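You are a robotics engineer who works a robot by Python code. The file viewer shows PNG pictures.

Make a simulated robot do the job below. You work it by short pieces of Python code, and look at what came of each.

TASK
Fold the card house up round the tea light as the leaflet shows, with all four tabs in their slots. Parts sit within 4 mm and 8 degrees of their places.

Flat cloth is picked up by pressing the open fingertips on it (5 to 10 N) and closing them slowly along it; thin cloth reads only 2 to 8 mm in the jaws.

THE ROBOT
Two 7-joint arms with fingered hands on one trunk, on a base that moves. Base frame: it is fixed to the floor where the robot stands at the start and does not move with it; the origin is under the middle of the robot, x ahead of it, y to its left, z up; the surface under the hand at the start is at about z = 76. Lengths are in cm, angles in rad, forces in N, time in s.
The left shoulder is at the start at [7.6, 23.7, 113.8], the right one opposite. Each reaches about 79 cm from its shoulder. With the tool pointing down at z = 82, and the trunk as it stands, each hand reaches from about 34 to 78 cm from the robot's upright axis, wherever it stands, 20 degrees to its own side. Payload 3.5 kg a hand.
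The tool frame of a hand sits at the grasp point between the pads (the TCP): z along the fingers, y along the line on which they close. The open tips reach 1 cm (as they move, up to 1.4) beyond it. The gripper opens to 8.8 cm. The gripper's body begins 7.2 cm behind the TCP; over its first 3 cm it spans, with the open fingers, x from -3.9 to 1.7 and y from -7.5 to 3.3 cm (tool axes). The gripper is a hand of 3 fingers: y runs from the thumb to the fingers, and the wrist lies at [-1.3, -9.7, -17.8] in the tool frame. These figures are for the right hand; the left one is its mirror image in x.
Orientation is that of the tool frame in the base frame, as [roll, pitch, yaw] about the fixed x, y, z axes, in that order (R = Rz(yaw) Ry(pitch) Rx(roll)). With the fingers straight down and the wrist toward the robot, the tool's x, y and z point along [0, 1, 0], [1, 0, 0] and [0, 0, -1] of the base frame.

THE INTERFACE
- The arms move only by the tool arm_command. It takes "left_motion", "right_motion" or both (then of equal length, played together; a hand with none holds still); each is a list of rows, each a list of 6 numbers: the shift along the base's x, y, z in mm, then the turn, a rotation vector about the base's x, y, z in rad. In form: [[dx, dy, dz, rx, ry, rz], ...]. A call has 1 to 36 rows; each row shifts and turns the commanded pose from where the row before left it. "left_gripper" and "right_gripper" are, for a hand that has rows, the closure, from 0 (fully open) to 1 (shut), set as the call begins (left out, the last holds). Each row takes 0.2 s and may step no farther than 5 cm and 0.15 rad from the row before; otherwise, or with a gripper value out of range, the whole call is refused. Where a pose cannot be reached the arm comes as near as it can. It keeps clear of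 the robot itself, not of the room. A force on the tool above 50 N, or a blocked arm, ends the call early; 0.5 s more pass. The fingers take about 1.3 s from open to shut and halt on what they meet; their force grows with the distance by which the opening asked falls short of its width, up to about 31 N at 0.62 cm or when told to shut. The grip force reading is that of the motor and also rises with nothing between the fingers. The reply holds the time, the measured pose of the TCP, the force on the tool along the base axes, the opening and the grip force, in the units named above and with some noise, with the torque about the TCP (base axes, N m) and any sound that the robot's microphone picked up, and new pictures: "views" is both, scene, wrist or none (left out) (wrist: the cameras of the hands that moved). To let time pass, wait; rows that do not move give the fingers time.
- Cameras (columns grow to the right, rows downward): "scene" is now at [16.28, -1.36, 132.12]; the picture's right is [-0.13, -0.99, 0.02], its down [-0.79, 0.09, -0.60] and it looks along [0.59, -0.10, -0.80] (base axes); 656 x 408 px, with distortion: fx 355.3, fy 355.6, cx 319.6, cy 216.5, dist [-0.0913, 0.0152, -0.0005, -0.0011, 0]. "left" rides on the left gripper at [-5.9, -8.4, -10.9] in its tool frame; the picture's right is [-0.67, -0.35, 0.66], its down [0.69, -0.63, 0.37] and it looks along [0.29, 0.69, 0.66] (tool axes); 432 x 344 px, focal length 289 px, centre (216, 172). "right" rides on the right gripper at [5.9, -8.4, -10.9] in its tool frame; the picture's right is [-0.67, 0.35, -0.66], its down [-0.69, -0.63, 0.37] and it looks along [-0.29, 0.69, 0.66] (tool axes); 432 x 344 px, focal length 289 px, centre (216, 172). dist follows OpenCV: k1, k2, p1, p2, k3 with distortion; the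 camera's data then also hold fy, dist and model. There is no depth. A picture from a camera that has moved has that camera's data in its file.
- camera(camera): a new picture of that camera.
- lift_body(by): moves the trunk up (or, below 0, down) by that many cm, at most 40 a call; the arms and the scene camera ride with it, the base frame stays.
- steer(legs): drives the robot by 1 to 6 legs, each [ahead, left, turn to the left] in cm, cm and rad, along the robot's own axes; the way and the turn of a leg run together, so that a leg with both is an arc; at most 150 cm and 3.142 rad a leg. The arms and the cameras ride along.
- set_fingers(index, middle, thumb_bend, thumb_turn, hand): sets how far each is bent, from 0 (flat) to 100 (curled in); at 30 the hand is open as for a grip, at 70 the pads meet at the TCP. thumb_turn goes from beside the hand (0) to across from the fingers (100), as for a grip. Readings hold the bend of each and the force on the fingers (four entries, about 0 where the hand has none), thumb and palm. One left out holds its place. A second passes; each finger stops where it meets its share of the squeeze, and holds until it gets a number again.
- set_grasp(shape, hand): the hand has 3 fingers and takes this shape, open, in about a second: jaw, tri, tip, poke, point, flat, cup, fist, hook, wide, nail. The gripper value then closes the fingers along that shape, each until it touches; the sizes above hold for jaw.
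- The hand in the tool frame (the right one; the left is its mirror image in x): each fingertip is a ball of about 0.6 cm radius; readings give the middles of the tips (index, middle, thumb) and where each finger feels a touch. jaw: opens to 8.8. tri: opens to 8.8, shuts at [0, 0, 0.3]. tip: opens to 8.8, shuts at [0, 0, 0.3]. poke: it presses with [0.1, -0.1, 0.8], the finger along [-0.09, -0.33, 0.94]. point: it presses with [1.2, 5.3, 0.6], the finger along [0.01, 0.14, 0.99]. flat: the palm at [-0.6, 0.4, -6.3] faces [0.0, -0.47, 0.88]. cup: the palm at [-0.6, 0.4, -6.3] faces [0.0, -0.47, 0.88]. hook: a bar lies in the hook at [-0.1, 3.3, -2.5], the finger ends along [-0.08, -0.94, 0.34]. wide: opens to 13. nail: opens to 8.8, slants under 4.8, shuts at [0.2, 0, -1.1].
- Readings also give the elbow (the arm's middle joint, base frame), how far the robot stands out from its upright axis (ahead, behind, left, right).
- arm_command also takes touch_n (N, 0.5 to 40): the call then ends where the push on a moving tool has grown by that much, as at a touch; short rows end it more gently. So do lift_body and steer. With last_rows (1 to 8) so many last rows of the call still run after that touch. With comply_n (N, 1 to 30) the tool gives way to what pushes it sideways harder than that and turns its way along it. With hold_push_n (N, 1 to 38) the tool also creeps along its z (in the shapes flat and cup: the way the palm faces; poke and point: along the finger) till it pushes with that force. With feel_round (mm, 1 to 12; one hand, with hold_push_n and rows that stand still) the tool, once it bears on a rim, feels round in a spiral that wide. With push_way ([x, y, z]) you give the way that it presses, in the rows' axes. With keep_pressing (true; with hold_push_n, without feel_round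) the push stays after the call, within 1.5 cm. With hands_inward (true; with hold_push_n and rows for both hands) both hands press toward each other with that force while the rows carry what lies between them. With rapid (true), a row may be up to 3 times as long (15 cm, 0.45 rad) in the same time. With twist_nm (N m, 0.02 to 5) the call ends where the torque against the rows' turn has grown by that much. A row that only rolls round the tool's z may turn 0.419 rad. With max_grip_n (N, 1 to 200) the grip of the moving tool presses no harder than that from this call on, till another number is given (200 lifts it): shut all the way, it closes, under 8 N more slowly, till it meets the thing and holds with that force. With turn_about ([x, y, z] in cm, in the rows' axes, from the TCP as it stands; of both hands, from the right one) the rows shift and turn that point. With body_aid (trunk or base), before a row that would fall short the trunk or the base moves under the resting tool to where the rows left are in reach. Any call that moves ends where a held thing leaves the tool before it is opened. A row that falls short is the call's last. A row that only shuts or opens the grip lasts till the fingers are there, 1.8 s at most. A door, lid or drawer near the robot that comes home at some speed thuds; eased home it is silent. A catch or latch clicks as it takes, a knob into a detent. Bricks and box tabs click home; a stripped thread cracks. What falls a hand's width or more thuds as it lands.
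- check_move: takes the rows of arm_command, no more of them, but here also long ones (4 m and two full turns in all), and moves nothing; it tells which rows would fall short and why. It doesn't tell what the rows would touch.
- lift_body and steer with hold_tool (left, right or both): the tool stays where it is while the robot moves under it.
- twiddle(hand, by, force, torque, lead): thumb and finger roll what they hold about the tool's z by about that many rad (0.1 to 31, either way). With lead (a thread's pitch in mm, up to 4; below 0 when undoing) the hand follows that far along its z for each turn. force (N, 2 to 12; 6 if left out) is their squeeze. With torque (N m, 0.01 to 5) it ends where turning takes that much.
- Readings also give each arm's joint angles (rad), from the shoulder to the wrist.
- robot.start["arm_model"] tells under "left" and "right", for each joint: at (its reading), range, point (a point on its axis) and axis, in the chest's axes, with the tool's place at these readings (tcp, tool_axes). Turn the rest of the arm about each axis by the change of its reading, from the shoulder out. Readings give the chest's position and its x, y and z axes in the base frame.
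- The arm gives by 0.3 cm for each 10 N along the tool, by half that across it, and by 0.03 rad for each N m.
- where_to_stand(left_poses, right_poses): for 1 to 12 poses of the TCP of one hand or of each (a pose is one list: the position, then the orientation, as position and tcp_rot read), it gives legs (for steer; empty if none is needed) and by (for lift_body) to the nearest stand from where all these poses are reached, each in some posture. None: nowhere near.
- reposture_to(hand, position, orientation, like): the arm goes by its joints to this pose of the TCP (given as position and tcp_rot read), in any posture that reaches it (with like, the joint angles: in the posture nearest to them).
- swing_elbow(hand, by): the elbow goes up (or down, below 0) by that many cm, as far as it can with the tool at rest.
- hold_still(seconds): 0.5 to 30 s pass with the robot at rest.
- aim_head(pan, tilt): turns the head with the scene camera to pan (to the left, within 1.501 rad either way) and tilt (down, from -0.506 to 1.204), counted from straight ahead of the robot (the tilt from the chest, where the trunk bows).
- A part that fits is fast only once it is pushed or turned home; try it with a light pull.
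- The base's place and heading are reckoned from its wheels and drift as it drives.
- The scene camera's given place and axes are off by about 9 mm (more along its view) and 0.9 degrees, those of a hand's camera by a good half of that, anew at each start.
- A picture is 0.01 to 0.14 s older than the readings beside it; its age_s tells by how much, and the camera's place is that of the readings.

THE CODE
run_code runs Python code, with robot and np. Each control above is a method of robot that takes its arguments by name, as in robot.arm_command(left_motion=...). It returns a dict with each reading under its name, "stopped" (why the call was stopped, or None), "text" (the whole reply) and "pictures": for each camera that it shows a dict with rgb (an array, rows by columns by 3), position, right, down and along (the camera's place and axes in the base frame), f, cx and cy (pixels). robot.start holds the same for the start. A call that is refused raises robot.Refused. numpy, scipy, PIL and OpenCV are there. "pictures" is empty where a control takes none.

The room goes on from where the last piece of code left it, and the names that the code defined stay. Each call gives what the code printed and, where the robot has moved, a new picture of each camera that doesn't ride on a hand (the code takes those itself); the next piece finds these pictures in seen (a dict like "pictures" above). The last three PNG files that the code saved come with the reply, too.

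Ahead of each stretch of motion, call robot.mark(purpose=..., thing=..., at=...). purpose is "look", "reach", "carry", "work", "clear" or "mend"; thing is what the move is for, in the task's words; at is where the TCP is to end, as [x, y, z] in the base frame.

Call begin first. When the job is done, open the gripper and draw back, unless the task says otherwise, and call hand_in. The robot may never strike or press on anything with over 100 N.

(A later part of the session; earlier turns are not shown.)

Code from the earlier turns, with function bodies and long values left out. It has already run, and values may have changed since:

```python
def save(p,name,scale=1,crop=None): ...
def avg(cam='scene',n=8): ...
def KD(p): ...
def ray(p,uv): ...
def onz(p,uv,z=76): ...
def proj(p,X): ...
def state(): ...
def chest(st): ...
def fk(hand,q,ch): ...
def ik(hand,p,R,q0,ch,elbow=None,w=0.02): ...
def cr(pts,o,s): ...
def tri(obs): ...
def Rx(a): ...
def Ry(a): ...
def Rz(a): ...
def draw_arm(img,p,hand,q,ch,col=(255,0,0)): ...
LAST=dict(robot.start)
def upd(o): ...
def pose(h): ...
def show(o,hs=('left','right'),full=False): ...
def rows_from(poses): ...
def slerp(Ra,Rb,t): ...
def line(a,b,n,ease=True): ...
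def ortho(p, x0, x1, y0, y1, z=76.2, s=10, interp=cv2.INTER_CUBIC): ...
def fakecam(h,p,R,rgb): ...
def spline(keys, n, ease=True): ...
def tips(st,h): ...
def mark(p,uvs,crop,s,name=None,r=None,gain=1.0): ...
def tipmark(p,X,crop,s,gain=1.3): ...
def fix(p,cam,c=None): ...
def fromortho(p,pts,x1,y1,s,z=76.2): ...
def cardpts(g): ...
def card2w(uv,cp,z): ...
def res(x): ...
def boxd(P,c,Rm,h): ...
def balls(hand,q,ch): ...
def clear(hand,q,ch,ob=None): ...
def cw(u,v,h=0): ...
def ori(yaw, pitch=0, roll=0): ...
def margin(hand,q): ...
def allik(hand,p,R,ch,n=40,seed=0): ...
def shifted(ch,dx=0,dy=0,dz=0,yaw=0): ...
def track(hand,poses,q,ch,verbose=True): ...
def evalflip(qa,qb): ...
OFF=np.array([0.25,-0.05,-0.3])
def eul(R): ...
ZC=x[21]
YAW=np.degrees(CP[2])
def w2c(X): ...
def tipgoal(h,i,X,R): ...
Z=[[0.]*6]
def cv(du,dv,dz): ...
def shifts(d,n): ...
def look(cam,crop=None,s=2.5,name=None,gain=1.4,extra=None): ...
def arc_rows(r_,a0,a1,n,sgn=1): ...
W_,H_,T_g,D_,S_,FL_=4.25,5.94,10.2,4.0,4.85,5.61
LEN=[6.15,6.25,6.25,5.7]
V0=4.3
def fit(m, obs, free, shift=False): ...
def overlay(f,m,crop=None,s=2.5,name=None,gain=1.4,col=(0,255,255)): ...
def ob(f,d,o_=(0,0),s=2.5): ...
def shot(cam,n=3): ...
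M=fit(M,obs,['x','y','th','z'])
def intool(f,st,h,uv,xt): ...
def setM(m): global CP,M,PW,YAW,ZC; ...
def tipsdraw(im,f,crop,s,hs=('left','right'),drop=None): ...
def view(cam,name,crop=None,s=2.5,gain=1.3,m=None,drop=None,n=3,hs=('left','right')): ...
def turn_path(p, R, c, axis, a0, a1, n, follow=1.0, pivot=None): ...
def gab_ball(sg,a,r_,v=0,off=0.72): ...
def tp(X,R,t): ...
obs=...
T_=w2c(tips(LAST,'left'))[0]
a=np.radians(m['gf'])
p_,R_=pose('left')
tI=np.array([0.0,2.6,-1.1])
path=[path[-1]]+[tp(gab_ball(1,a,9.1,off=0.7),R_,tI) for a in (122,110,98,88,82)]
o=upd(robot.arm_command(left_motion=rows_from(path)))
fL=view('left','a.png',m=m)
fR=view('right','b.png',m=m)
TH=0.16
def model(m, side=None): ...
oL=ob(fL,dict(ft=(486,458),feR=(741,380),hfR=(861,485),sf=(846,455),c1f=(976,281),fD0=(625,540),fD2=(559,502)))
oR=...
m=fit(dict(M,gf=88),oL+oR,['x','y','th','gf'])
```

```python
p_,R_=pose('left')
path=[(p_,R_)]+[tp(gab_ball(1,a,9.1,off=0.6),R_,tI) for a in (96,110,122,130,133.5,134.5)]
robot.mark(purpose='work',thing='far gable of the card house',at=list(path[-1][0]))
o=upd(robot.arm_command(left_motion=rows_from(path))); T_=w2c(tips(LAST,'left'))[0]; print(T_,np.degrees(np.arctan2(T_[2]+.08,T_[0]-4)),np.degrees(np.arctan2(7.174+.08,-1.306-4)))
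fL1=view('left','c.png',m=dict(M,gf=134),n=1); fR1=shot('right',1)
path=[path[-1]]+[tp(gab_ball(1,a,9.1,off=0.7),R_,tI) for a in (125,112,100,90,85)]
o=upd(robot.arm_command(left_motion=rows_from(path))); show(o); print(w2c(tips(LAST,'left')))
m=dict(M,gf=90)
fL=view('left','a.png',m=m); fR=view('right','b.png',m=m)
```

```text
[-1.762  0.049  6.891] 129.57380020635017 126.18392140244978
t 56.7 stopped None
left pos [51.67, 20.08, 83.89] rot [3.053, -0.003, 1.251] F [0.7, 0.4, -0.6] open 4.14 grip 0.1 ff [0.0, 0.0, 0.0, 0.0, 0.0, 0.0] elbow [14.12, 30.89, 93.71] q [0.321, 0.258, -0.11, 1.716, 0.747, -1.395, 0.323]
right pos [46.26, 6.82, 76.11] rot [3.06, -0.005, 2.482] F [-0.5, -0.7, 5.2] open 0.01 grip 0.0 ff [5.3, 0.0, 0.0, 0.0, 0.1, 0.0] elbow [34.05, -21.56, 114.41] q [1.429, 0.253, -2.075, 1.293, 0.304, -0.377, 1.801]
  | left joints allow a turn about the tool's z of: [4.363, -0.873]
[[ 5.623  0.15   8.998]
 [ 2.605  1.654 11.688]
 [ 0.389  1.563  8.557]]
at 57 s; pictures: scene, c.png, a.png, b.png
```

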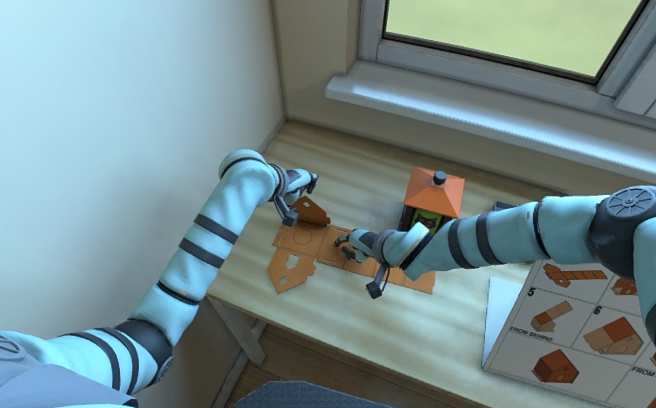

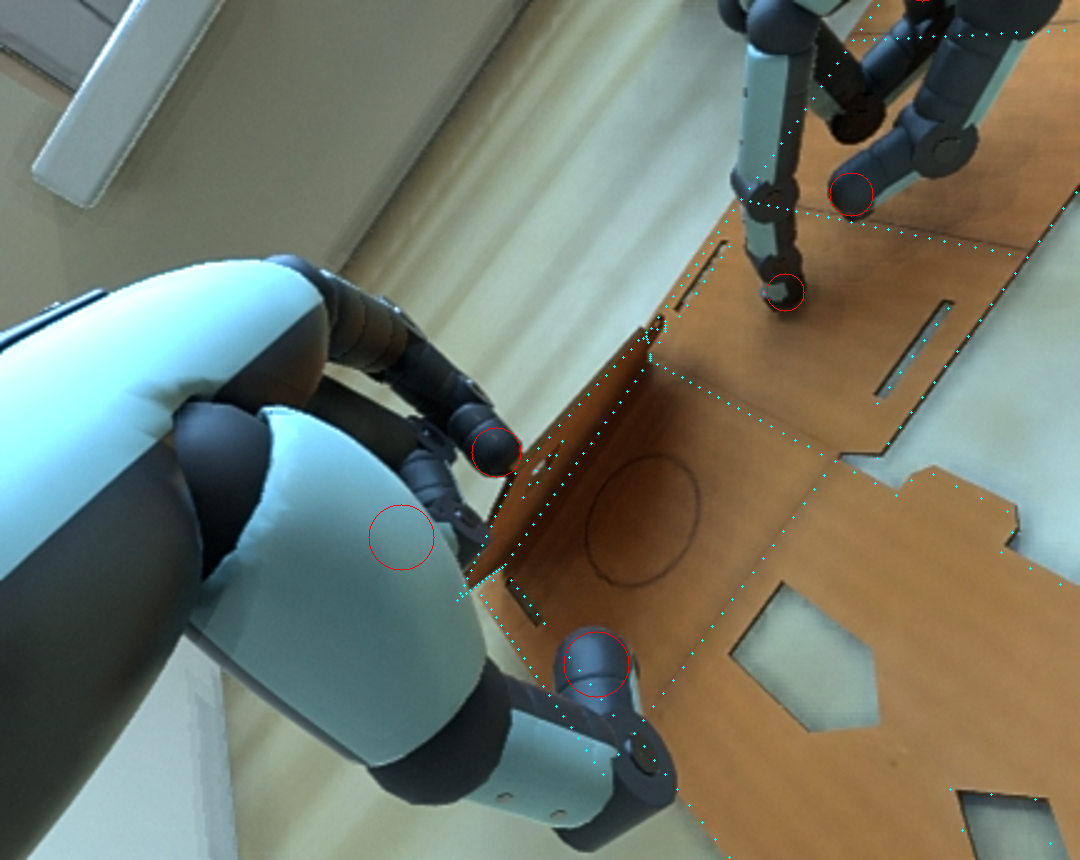

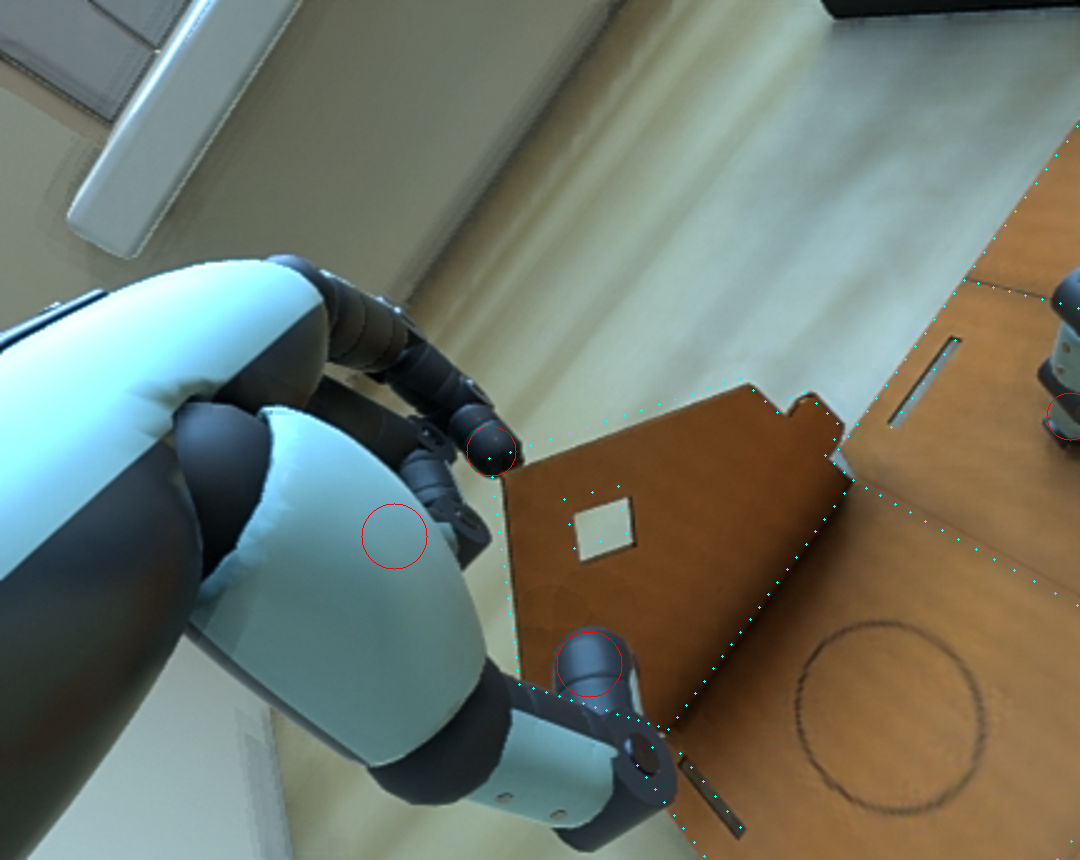

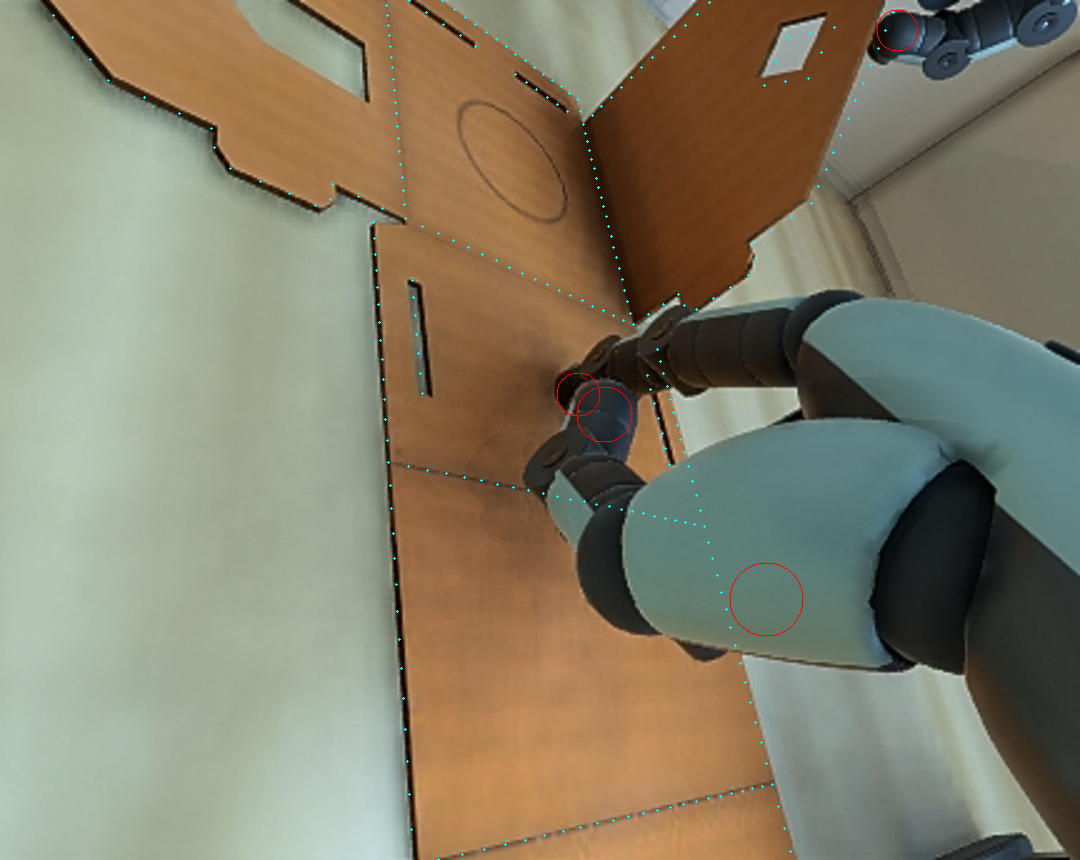

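```python
oL=ob(fL,dict(ft=(503,475),feR=(751,385),hfR=(854,480),sf=(839,450),c1f=(967,279),fD0=(636,545),fD2=(574,513)))
oR=ob(fR,dict(hnR=(406,222),sn=(375,227),c1n=(391,463),hfL=(584,124),neR=(111,77),feR=(807,201),fD0=(761,78),fD2=(826,14),c2f=(773,783)))
m=fit(dict(M,gf=93),oL+oR,['x','y','th','gf']); setM(m)
o=upd(robot.hold_still(seconds=1.0))
fR2=view('right','b.png',m=m)
print(np.abs(fR2['rgb'][:60,290:360].astype(float)-fR['rgb'][:60,290:360]).mean())
```

```text
{'x': 48.59, 'y': 19.43, 'th': -2.76, 'gf': 93.54} res [ 0.2 -0.9 -0.1 -0.4 -0.6 -0.1 -0.6 -0.5 -1.7  0.2 -0.5 -1.4  0.9 -0.8  0.1 -1.2 -0.4 -1.7 -0.6 -0.3 -0.4  0.1 -0.5  1.6 -1.3 -1.4 -1.9  0.3 -0.8  1.  -0.1
  0.3]
3.516984126984127
at 58 s; pictures: scene, b.png
```

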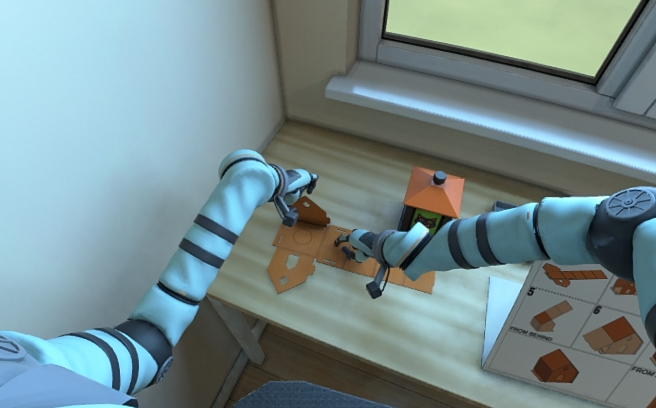

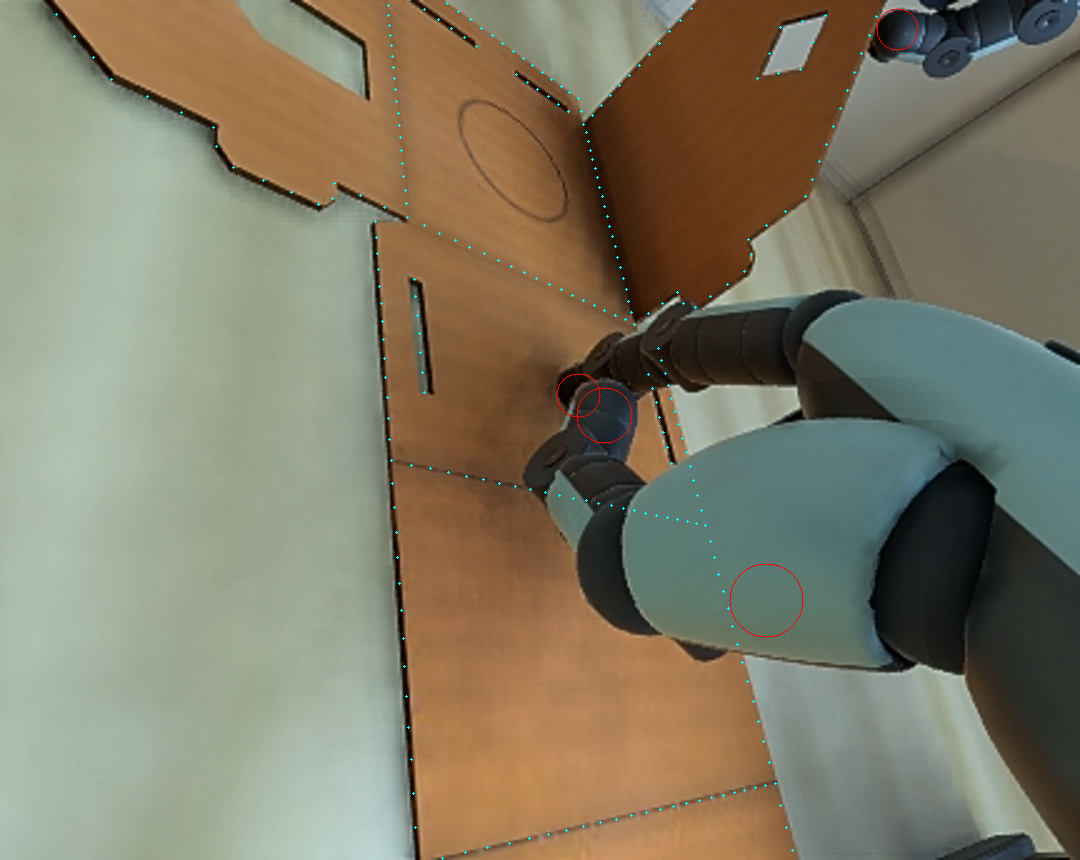

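```python
p_,R_=pose('left'); tT=np.array(LAST['left_fingertips'][2]); print(tT)
def in_ball(sg,a,r_,v=0,off=0.70): return gab_ball(sg,a,r_,v,-off)-[0,0,TH/2]
path=[(p_,R_)]+[tp(in_ball(1,a,8.95,0.2),R_,tT) for a in (100,93,89.5,88)]
robot.mark(purpose='mend',thing='far gable of the card house',at=list(path[-1][0]))
o=upd(robot.arm_command(left_motion=rows_from(path))); print(w2c(tips(LAST,'left')))
fR1=view('right','a.png',(200,0,432,140),4,m=dict(M,gf=88))
path=[path[-1]]+[tp(in_ball(1,a,8.95,0.2),R_,tT) for a in (92,97)]
o=upd(robot.arm_command(left_motion=rows_from(path))); print(w2c(tips(LAST,'left')))
fR=view('right','b.png',(200,0,432,140),4,m=dict(M,gf=90))
```

```text
[ 0.02 -2.7  -1.09]
[[ 8.884 -1.255  9.218]
 [ 5.867  0.252 11.908]
 [ 3.651  0.163  8.777]]
[[ 7.706 -1.336  9.114]
 [ 4.678  0.158 11.798]
 [ 2.469  0.066  8.661]]
at 60 s; pictures: scene, a.png, b.png
```

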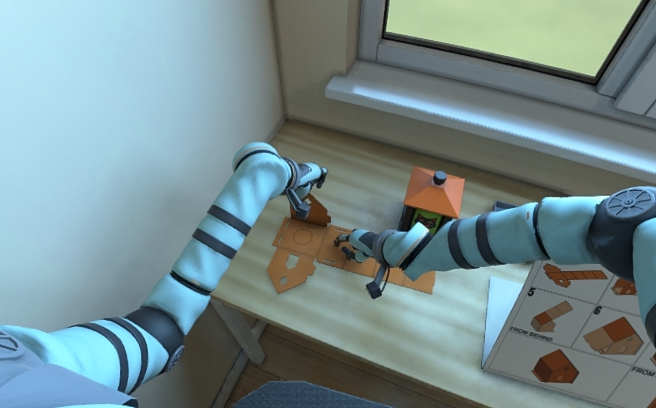

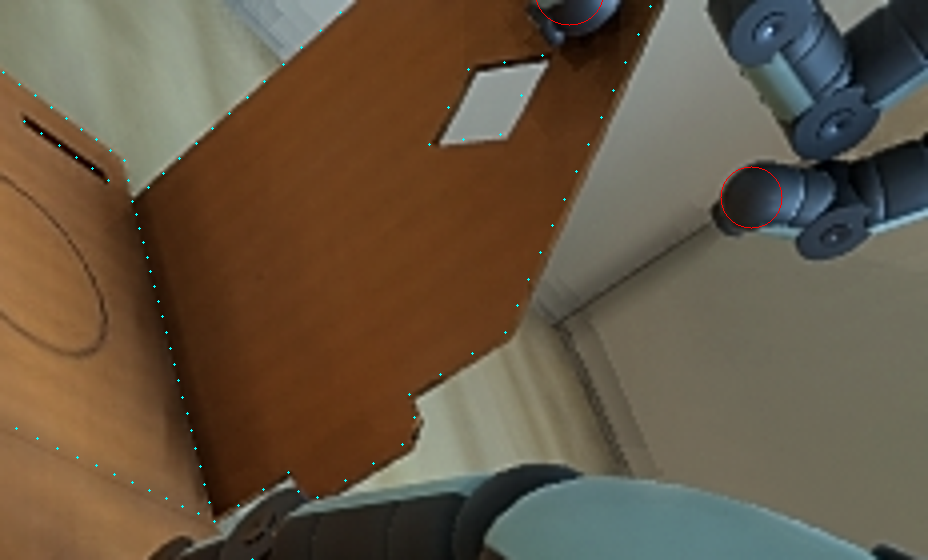

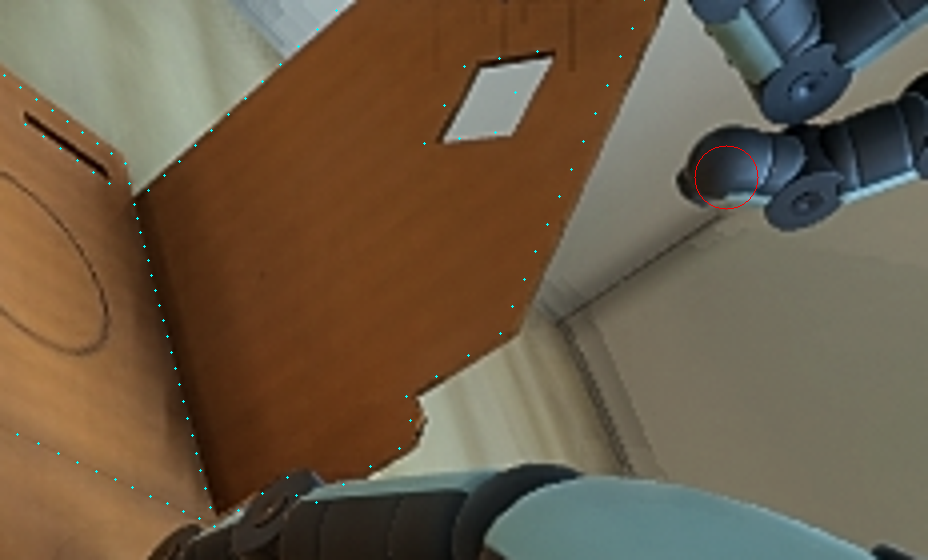

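```python
fL=view('left','a.png',m=dict(M,gf=87)); fR=view('right','b.png',m=dict(M,gf=87))
```

```text
at 60 s; pictures: a.png, b.png
```

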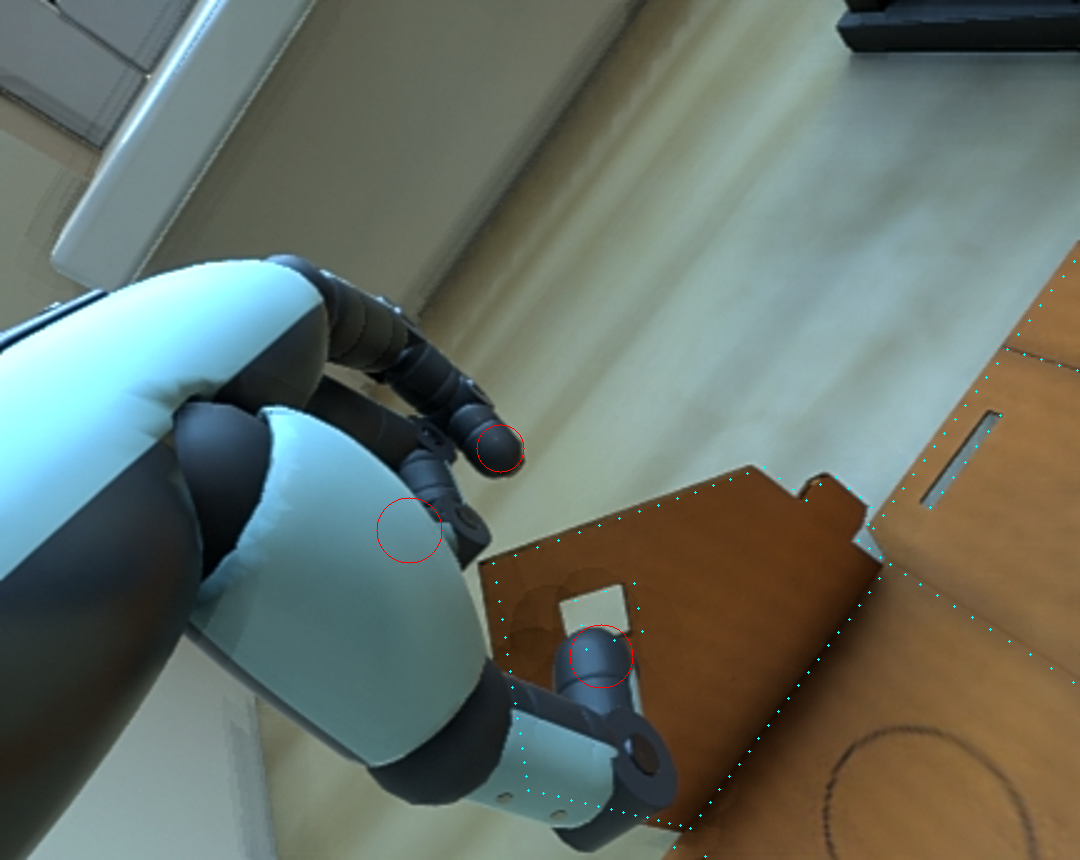

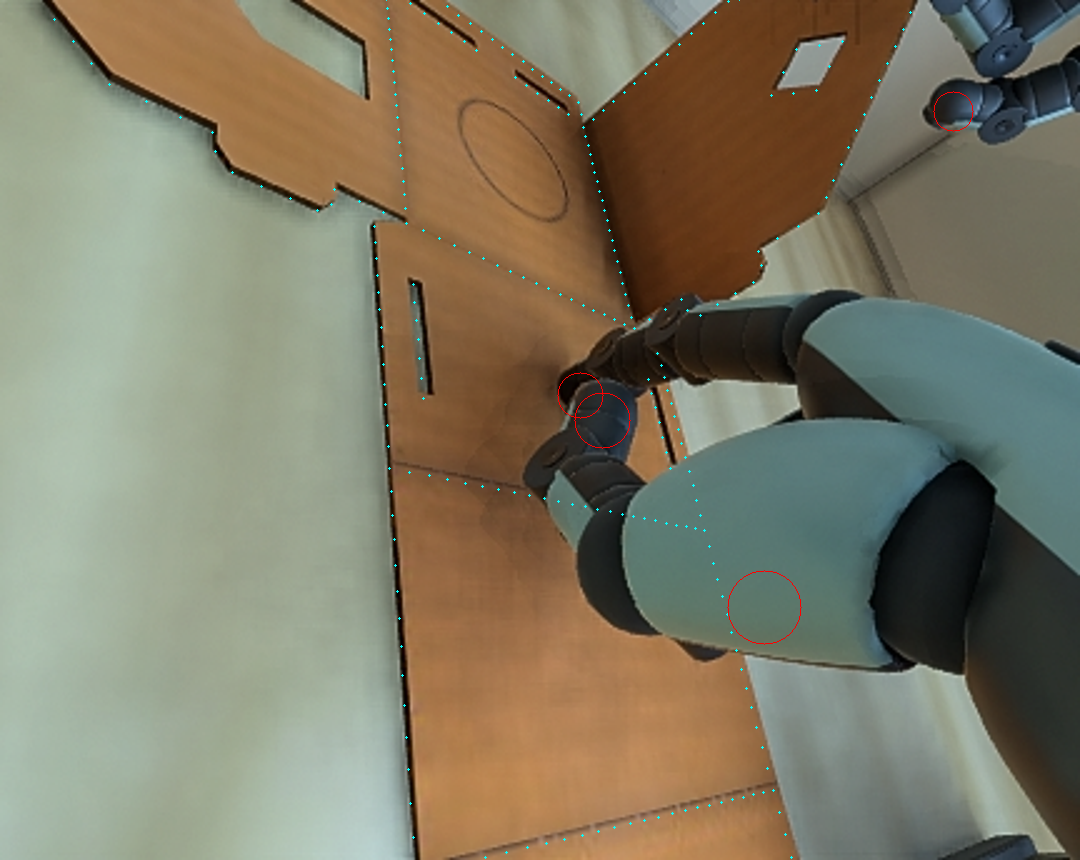

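```python
oL=ob(fL,dict(ft=(481,564),feR=(751,466),hfR=(883,564),sf=(868,528),c1f=(1006,348),hfL=(682,832),fD2=(559,603)))
oR=ob(fR,dict(hnR=(406,220),sn=(375,226),c1n=(392,462),hfL=(584,123),neR=(111,76),feR=(823,209),fD0=(778,89),fD2=(846,33),c2f=(775,783)))
fit(dict(M,gf=87),oL,['x','y','z','gf']);fit(dict(M,gf=87),oR,['x','y','z','gf'])
p_,R_=pose('left')
path=[(p_,R_)]+[tp(cw(u,v,9.05),R_,tI) for u,v in ((6.8,-0.7),(5.7,-0.1),(5.1,0),(4.8,0),(4.62,0))]
robot.mark(purpose='mend',thing='far gable of the card house',at=list(path[-1][0]))
o=upd(robot.arm_command(left_motion=rows_from(path))); print(w2c(tips(LAST,'left')))
fL=view('left','a.png',m=dict(M,gf=90)); fR=view('right','b.png',m=dict(M,gf=90))
```

```text
{'x': 48.53, 'y': 19.55, 'z': 76.49, 'gf': 86.82} res [-1.5 -0.3  1.5  0.4  0.3  0.7 -0.5  0.4 -1.1 -0.2  0.1  0.   1.1 -0.6]
{'x': 48.57, 'y': 19.48, 'z': 76.3, 'gf': 86.97} res [ 1.  -1.1  0.5 -2.1 -0.   0.   0.4  0.3 -0.2  0.3 -0.6 -0.4 -1.7  0.6 -0.1  1.2  0.5  1.4]
[[ 4.564  0.079  8.981]
 [ 1.541  1.578 11.669]
 [-0.671  1.492  8.534]]
at 61 s; pictures: scene, a.png, b.png
```

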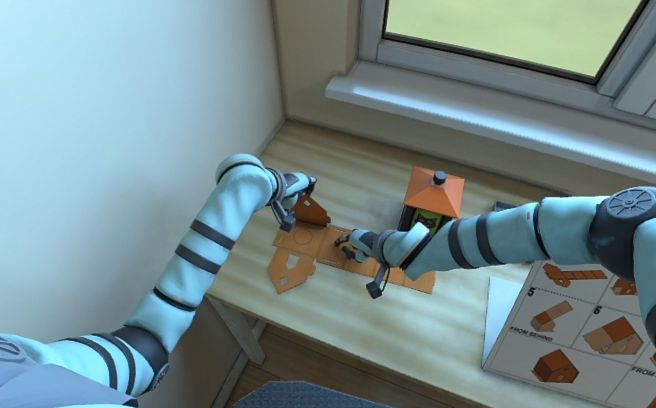

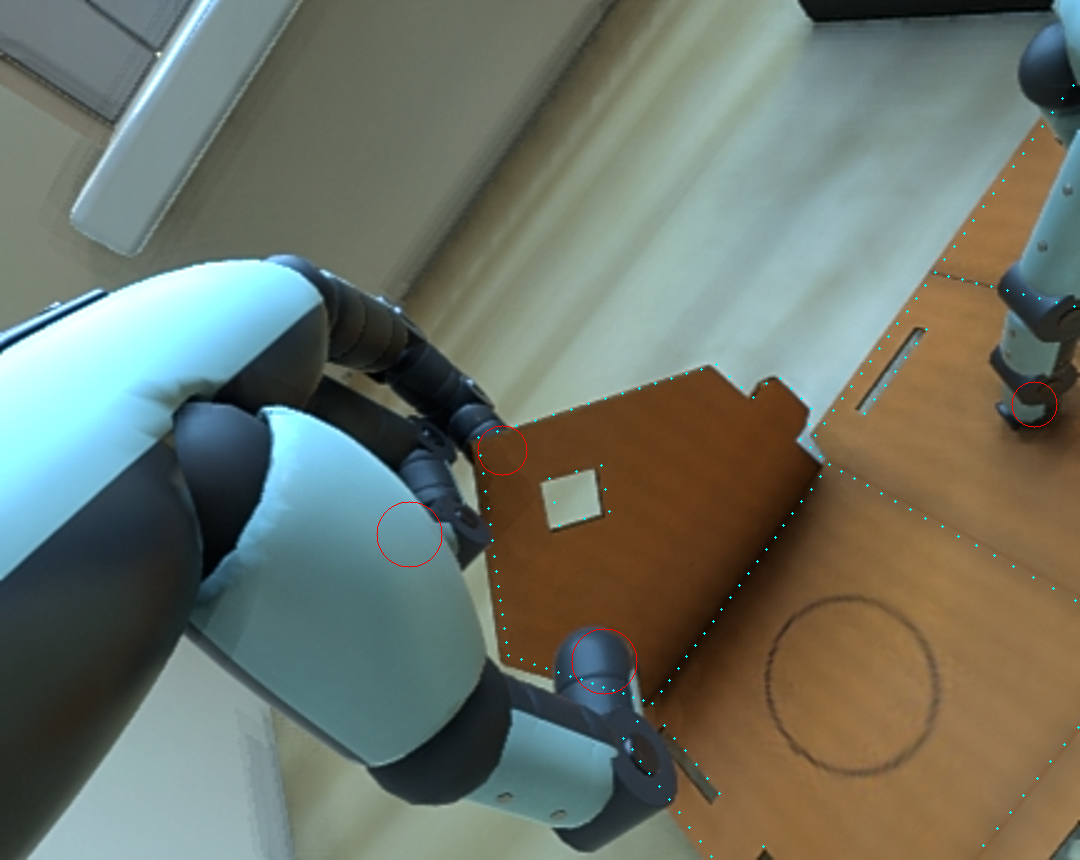

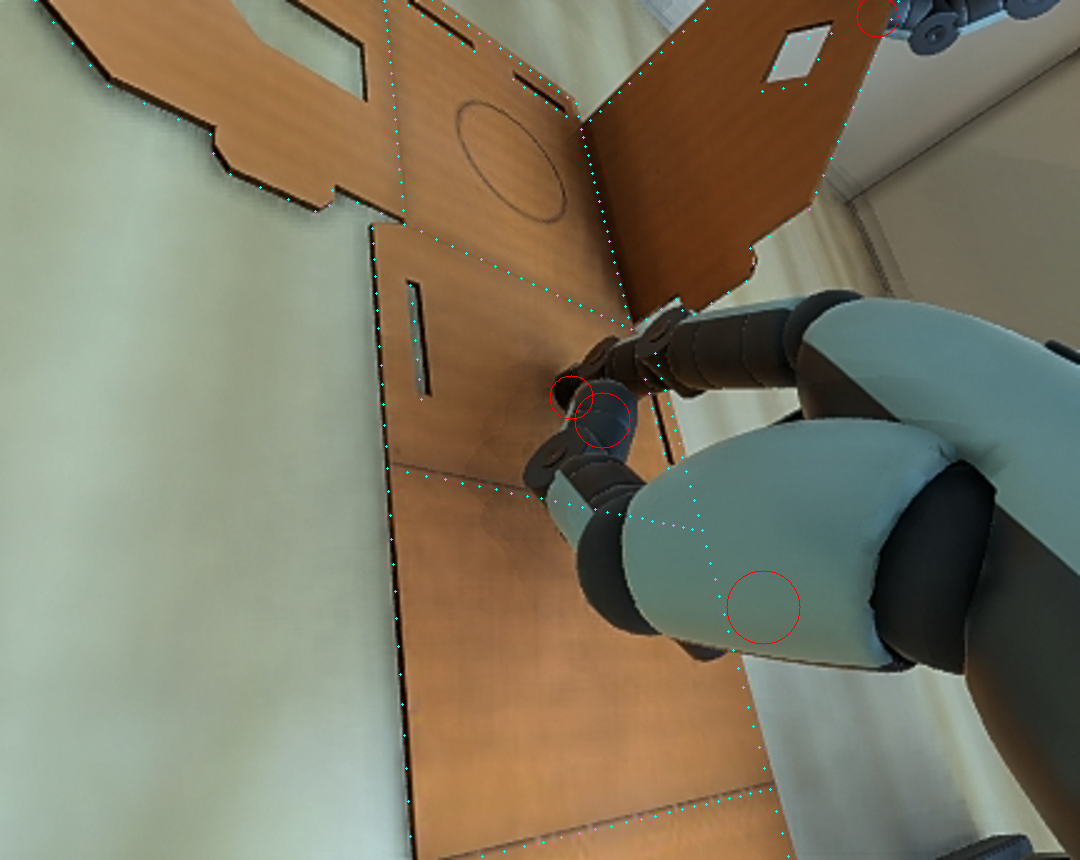

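```python
oL=ob(fL,dict(ft=(473,437),feR=(709,366),hfR=(822,464),sf=(812,437),c1f=(932,270),hfL=(650,708),fD2=(541,483),feL=(501,665)))
oR=ob(fR,dict(hnR=(403,222),sn=(372,227),c1n=(390,463),hfL=(582,125),neR=(108,77),feR=(810,207),fD0=(766,82),fD2=(832,20),c2f=(773,783)))
fit(dict(M,gf=90),oL,['x','y','z','gf']);fit(dict(M,gf=90),oR,['x','y','z','gf'])
m=fit(dict(M,gf=90),oL+oR,['x','y','th','gf']); setM(m)
Rp=ori(YAW-45,0); mid=np.array([-0.15,0,-1.1])
gp=cw(-12.11,0.97,1.25)-Rp@mid
p_,R_=pose('left')
keys=[(p_,R_),(p_+cv(0.5,0,1.2),R_),(p_+cv(-0.3,0.3,3.2),R_),(p_+cv(-5,1.0,3.4),slerp(R_,Rp,0.3)),(gp+cv(1.5,0,4),slerp(R_,Rp,0.9)),(gp,Rp)]
path=spline(keys,14)
ch=chest(LAST); q=track('left',path[2::2],np.array(LAST['left_joint angles']),ch)
hinge=cw(-4,0,-0.08); ax=cv(0,1,0)
p2=turn_path(gp-[0,0,0.8],Rp,hinge,ax,0,52,6,follow=0.92,pivot=cw(-12.11,0.97,0.4))
q=track('left',p2,q,ch)
print(w2c(np.array([p+R@tI for p,R in path[:7]])).round(1).tolist())
```

```text
{'x': 48.49, 'y': 19.55, 'z': 76.43, 'gf': 90.66} res [-1.4  1.6  1.3 -0.2  1.2  0.6 -0.1 -0.4  0.1  0.7 -1.4 -0.3  0.6 -0.5 -0.1 -1.6]
{'x': 48.55, 'y': 19.46, 'z': 76.31, 'gf': 91.18} res [ 1.1 -1.3  0.6 -1.8 -0.4  0.1  0.2  0.1 -0.1  0.7 -0.1 -1.9 -1.6  0.8 -0.1  1.8  0.2  1.6]
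{'x': 48.59, 'y': 19.56, 'th': -2.52, 'gf': 89.65} res [-0.2  1.9  0.8  1.1  1.3  1.6 -0.1  0.7 -0.8  2.6 -0.2 -0.2  1.4 -0.3  1.3 -2.3  0.6 -0.7  0.2 -1.2 -0.5 -0.1 -0.9  0.2  0.6  2.6 -0.8 -0.7 -2.1  2.4 -0.7
  4.3 -1.4 -0.7]
[50.6 20.3 86.8] [ 0.32  0.26 -0.09  1.83  0.8  -1.54  0.4 ] 0.0 m 0.67 [13.9 31.2 93.8] {'wall': (7.1, 'upper')}
[48.  21.  87.2] [ 0.26  0.3  -0.08  1.93  0.9  -1.59  0.38] 0.0 m 0.59 [12.1 32.6 93.6] {'wall': (5.9, 'upper')}
[44.6 21.3 87.1] [ 0.19  0.36 -0.08  2.01  1.04 -1.63  0.3 ] 0.0 m 0.5 [10.  34.5 93.6] {'wall': (4.3, 'upper')}
[41.5 21.2 84.9] [ 0.11  0.4  -0.1   2.03  1.11 -1.6   0.17] 0.0 m 0.48 [ 7.4 35.6 93.6] {'wall': (3.6, 'upper')}
[39.  21.1 81.7] [ 0.03  0.41 -0.13  2.    1.14 -1.52 -0.  ] 0.0 m 0.51 [ 5.1 35.9 93.5] {'wall': (3.5, 'upper')}
[37.4 21.1 78.8] [-0.01  0.4  -0.15  1.95  1.14 -1.45 -0.13] 0.0 m 0.56 [ 3.6 35.8 93.4] {'wall': (3.8, 'upper'), 'table': (7.1, 'hand')}
[36.6 21.2 76.3] [-0.04  0.39 -0.16  1.89  1.12 -1.38 -0.23] 0.0 m 0.62 [ 2.8 35.5 93.2] {'wall': (4.2, 'upper'), 'table': (4.6, 'hand')}
[36.6 21.2 75.5] [-0.04  0.39 -0.16  1.87  1.11 -1.35 -0.26] 0.0 m 0.64 [ 2.7 35.2 93.2] {'wall': (4.4, 'upper'), 'table': (3.8, 'hand')}
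[36.7 21.2 76.7] [ 0.05  0.43 -0.19  1.85  1.23 -1.54 -0.07] 0.0 m 0.66 [ 5.6 36.4 93.7] {'wall': (3.0, 'upper'), 'table': (5.1, 'hand')}
[36.9 21.1 77.9] [ 0.15  0.48 -0.22  1.8   1.37 -1.7   0.1 ] 0.0 m 0.71 [ 8.7 37.4 94.6] {'wall': (1.6, 'upper'), 'table': (6.2, 'hand')}
[37.2 21.1 79.1] [ 0.25  0.52 -0.27  1.72  1.52 -1.84  0.25] 0.0 m 0.79 [12.  38.1 95.8] {'wall': (0.5, 'upper'), 'table': (7.1, 'hand')}
[37.8 21.1 80.2] [ 0.36  0.55 -0.32  1.61  1.69 -1.95  0.37] 0.0 m 0.9 [15.2 38.4 97.2] {'wall': (-0.2, 'upper'), 'table': (7.7, 'hand')}
[38.5 21.1 81.1] [ 0.48  0.57 -0.38  1.48  1.84 -2.05  0.47] 0.0 m 0.81 [18.3 38.2 98.8] {'wall': (-0.4, 'upper')}
[39.3 21.  82. ] [ 0.59  0.56 -0.44  1.31  2.   -2.15  0.54] 0.0 m 0.71 [ 21.3  37.4 100.4] {'wall': (0.1, 'upper')}
[[4.4, -0.1, 9.0], [4.9, -0.1, 10.2], [4.4, 0.1, 11.9], [3.4, 0.4, 12.3], [1.7, 0.6, 12.4], [-0.2, 0.6, 12.4], [-1.8, 0.4, 12.1]]
at 61 s; pictures: none, as the robot has not moved
```

```python
for yw in (-45,-35,-28):
    Rp=ori(YAW+yw,0); gp=cw(-12.11,0.97,1.25)-Rp@mid
    keys=[(p_,R_),(p_+cv(0.5,0,1.2),R_),(p_+cv(-0.3,0.3,3.2),R_),(p_+cv(-5,1.0,3.4),slerp(R_,Rp,0.3)),(gp+cv(1.5,0,4),slerp(R_,Rp,0.9)),(gp,Rp)]
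    path=spline(keys,14)
    q=track('left',path,np.array(LAST['left_joint angles']),ch,False)
    q2,e=ik('left',gp-OFF,Rp,q,ch,elbow=np.array([3,29,92.]))
    p2=turn_path(gp-[0,0,0.8],Rp,hinge,ax,0,52,8,follow=0.9,pivot=cw(-12.11,0.97,0.4))
    for qq in (q,q2):
        mc=99; q_=qq
        for pp in p2:
            q_=track('left',[pp],q_,ch,False); mc=min(mc,clear('left',q_,ch).get('wall',(9,))[0])
        print(yw,qq.round(2),q_.round(2),fk('left',q_,ch)[2][3].round(1),mc)
print(LAST['stands out'],LAST['left_elbow'])
```

```text
-45 [-0.04  0.39 -0.16  1.89  1.12 -1.38 -0.24] [ 0.58  0.56 -0.43  1.33  1.98 -2.15  0.54] [ 21.   37.4 100.1] -0.2
-45 [-0.05  0.15  0.02  1.89  1.1  -1.58 -0.36] [ 0.53  0.41 -0.21  1.33  1.92 -2.4   0.63] [20.2 34.1 97.8] 3.5
-35 [-0.08  0.36 -0.17  1.94  0.96 -1.33 -0.07] [ 0.54  0.52 -0.38  1.41  1.87 -2.22  0.74] [20.2 36.7 99.2] 0.8
-35 [-0.1   0.16 -0.02  1.94  0.95 -1.47 -0.21] [ 0.5   0.37 -0.17  1.4   1.82 -2.46  0.81] [19.4 33.2 97. ] 4.5
-28 [-0.1   0.33 -0.18  1.97  0.85 -1.3   0.06] [ 0.52  0.48 -0.32  1.45  1.79 -2.31  0.89] [19.7 35.7 98.3] 2.0
-28 [-0.12  0.17 -0.06  1.96  0.84 -1.4  -0.08] [ 0.48  0.32 -0.13  1.45  1.75 -2.55  0.95] [18.9 31.9 96.3] 5.8
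[55.9, 23.0, 37.1, 30.1] [13.38, 30.93, 93.61]
at 61 s; pictures: none, as the robot has not moved
```

```python
Rp=ori(YAW-36,0); barc=cw(-12.3,0.85,0); gp=barc+[0,0,1.6]-Rp@mid
keys=[(p_,R_),(p_+cv(0.6,0,1.2),R_),(p_+cv(-0.3,0.3,3.2),R_),(p_+cv(-4.5,0.8,3.2),slerp(R_,Rp,0.2))]
path=spline(keys,6)
robot.mark(purpose='reach',thing='near gable of the card house',at=list(gp))
o=upd(robot.arm_command(left_motion=rows_from(path),left_gripper=0.53)); show(o,('left',))
ch=chest(LAST); qa=np.array(LAST['left_joint angles'])
qb,e=ik('left',gp-OFF,Rp,np.array([-0.1,0.18,-0.02,1.94,0.95,-1.47,-0.21]),ch,elbow=np.array([3,29,92.]))
ok=True
for t in np.linspace(0,1,6):
    pp,RR_,pts=fk('left',qa+(qb-qa)*t,ch); T_=w2c(pp+OFF+RR_@tI)[0]; print(T_.round(1),pts[3].round(1)); ok&=(T_[0]<2.5 and T_[2]>1.2)
print(qb,ok)
if ok:
    o=upd(robot.reposture_to(hand='left',position=[float(a) for a in gp],orientation=eul(Rp),like=[float(a) for a in qb])); show(o)
    print(w2c(tips(LAST,'left')))
    fL=view('left','a.png',drop=ZC); fR=view('right','b.png')
```

```text
t 62.9 stopped None
left pos [46.17, 20.98, 87.02] rot [3.075, -0.005, 1.182] F [-0.2, 0.2, 0.4] open 4.14 grip 0.1 ff [0.1, 0.0, 0.0, 0.1, 0.1, 0.0] elbow [10.54, 32.34, 93.43] q [0.209, 0.3, -0.077, 1.979, 0.906, -1.613, 0.374]
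  | left joints allow a turn about the tool's z of: [4.712, -1.047]
[ 0.   0.6 12. ] [10.7 32.6 93.2]
[-1.8  0.4  9.7] [ 8.7 32.  92.6]
[-3.8  0.2  7.5] [ 6.7 31.3 92.1]
[-5.8 -0.1  5.4] [ 4.8 30.6 91.8]
[-7.9 -0.3  3.4] [ 2.8 29.9 91.6]
[-10.1  -0.6   1.6] [ 0.9 29.1 91.6]
[-0.097  0.159 -0.018  1.952  0.969 -1.49  -0.212] True
t 64.0 stopped None
left pos [36.41, 21.06, 76.47] rot [-3.141, 0.0, 0.903] F [0.4, 0.2, -0.2] open 4.14 grip 0.0 ff [0.1, 0.0, 0.1, 0.0, 0.0, 0.0] elbow [1.04, 30.44, 91.72] q [-0.093, 0.209, -0.051, 1.944, 0.972, -1.447, -0.185]
right pos [46.27, 6.83, 76.07] rot [3.061, -0.008, 2.481] F [-1.0, 0.2, 8.0] open 0.0 grip 0.1 ff [6.9, 0.1, 0.0, 0.0, 0.0, 0.0] elbow [34.17, -21.57, 114.31] q [1.428, 0.253, -2.075, 1.288, 0.304, -0.372, 1.798]
[[-10.131  -0.546   1.398]
 [-12.077   1.729   4.31 ]
 [-14.413   2.561   1.382]]
at 64 s; pictures: scene, a.png, b.png
```

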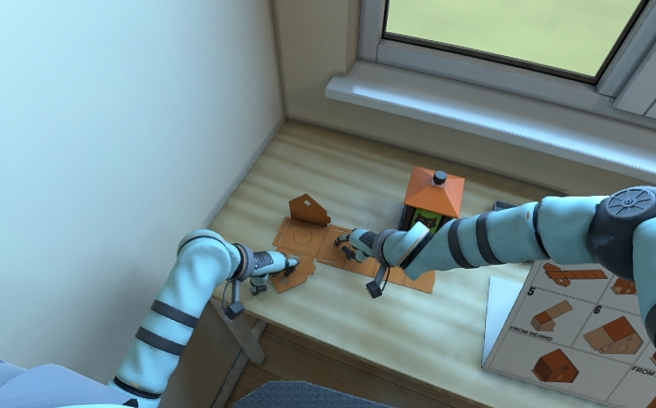

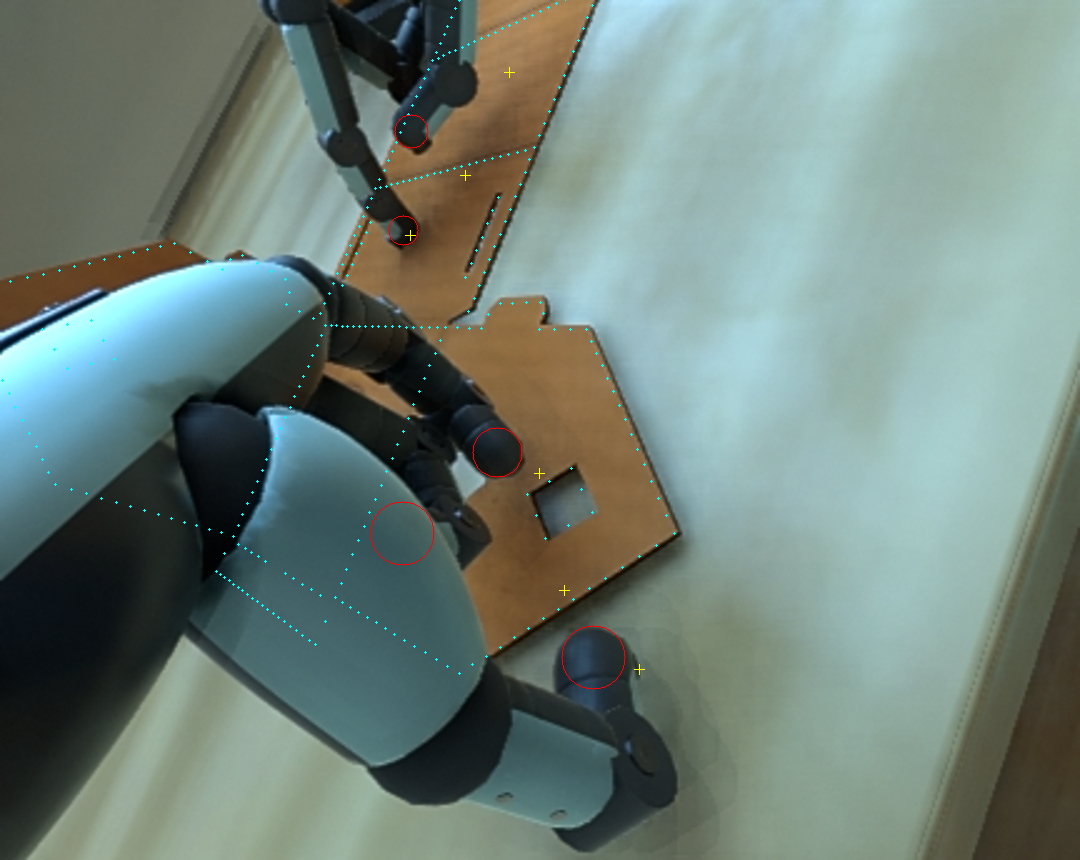

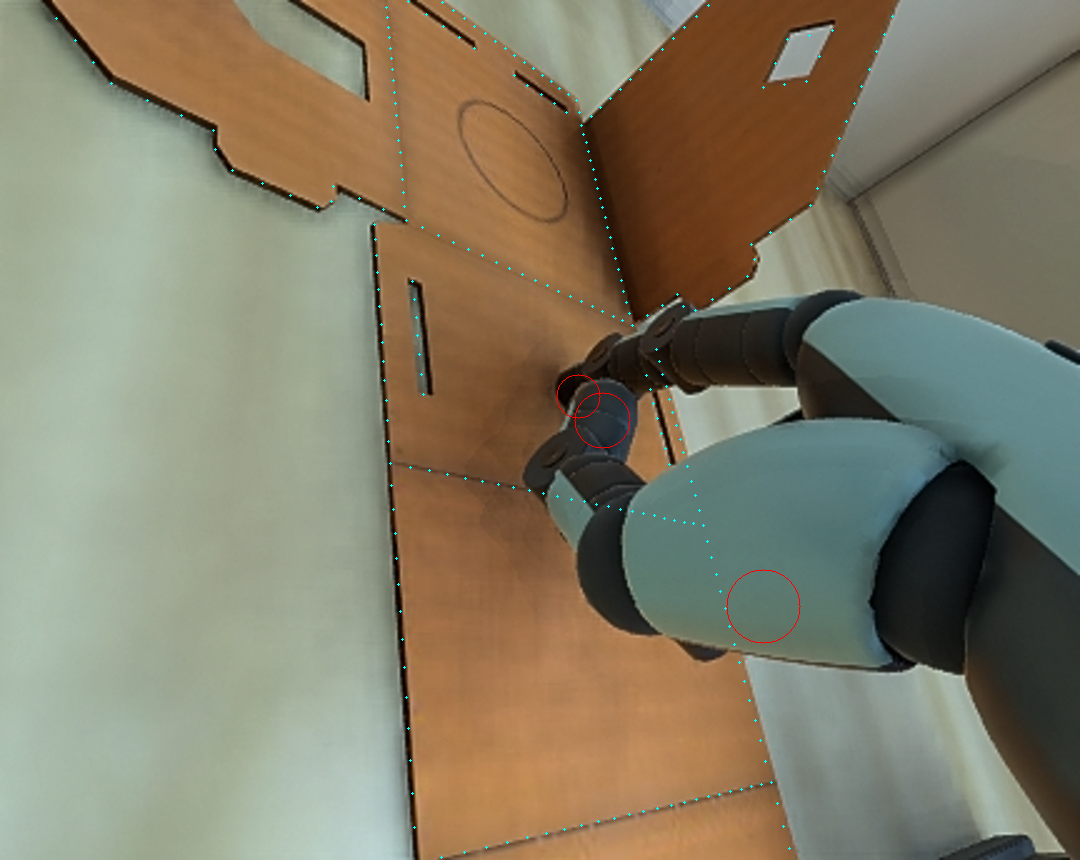

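```python
robot.mark(purpose='reach',thing='near gable of the card house',at=list(gp-[0,0,1.1]))
o=upd(robot.arm_command(left_motion=shifts(cv(-0.03,-0.1,-0.25),3),left_gripper=0.8)); print(w2c(tips(LAST,'left')),o['left_opening'])
o=upd(robot.arm_command(left_motion=shifts([0,0,-0.5],2)+Z*3,hold_push_n=3,push_way=[0,0,-1])); show(o,('left',))
T_=w2c(tips(LAST,'left')); print(T_)
fL=view('left','b.png',(160,150,320,300),6,drop=ZC,n=1)
if T_[0,2]<0.62:
    o=upd(robot.arm_command(left_motion=Z*5,left_gripper=1.0,max_grip_n=5,hold_push_n=3,push_way=[0,0,-1])); show(o)
    print(w2c(tips(LAST,'left')),o['left_fingertips'])
    fL=view('left','a.png',(160,150,320,300),6,drop=ZC)
```

```text
[[-11.113  -0.088   1.236]
 [-12.06    1.715   4.241]
 [-13.532   1.703   1.344]] 1.83
t 67.3 stopped None
left pos [36.47, 21.04, 75.53] rot [-3.139, 0.0, 0.904] F [0.8, 0.4, 2.2] open 1.88 grip 0.1 ff [1.1, 0.1, 0.1, 0.0, 0.8, 0.0] elbow [1.16, 29.96, 91.77] q [-0.094, 0.206, -0.058, 1.908, 0.956, -1.401, -0.216]
  | left joints allow a turn about the tool's z of: [4.538, -0.524]
[[-11.061  -0.095   0.366]
 [-12.011   1.708   3.371]
 [-13.483   1.694   0.474]]
t 68.7 stopped stopped in row 1 (left hand): the held thing left the tool; the commanded pose is now the measured one
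left pos [36.51, 20.91, 75.54] rot [-3.139, 0.0, 0.903] F [0.7, -2.6, 0.2] open 1.1 grip 5.1 ff [5.3, 0.1, 0.0, 0.0, 2.5, 0.1] elbow [0.77, 29.94, 91.63] q [-0.093, 0.204, -0.059, 1.909, 0.956, -1.405, -0.213]
right pos [46.24, 6.8, 76.07] rot [3.061, -0.008, 2.481] F [-0.5, 1.0, 4.9] open 0.0 grip 0.0 ff [4.9, 0.1, 0.1, 0.0, 0.0, 0.0] elbow [34.14, -21.31, 114.39] q [1.428, 0.255, -2.073, 1.292, 0.304, -0.374, 1.796]
  | left joints allow a turn about the tool's z of: [4.538, -0.524]
  | stopped in row 1 (left hand): the held thing left the tool; the commanded pose is now the measured one
[[-11.345  -0.012   0.387]
 [-11.947   1.567   3.831]
 [-13.264   1.48    0.563]] [[-0.22, 1.12, -1.03], [0.71, -0.3, -4.47], [-0.13, -1.31, -1.2]]
at 69 s; pictures: scene, b.png, a.png
```

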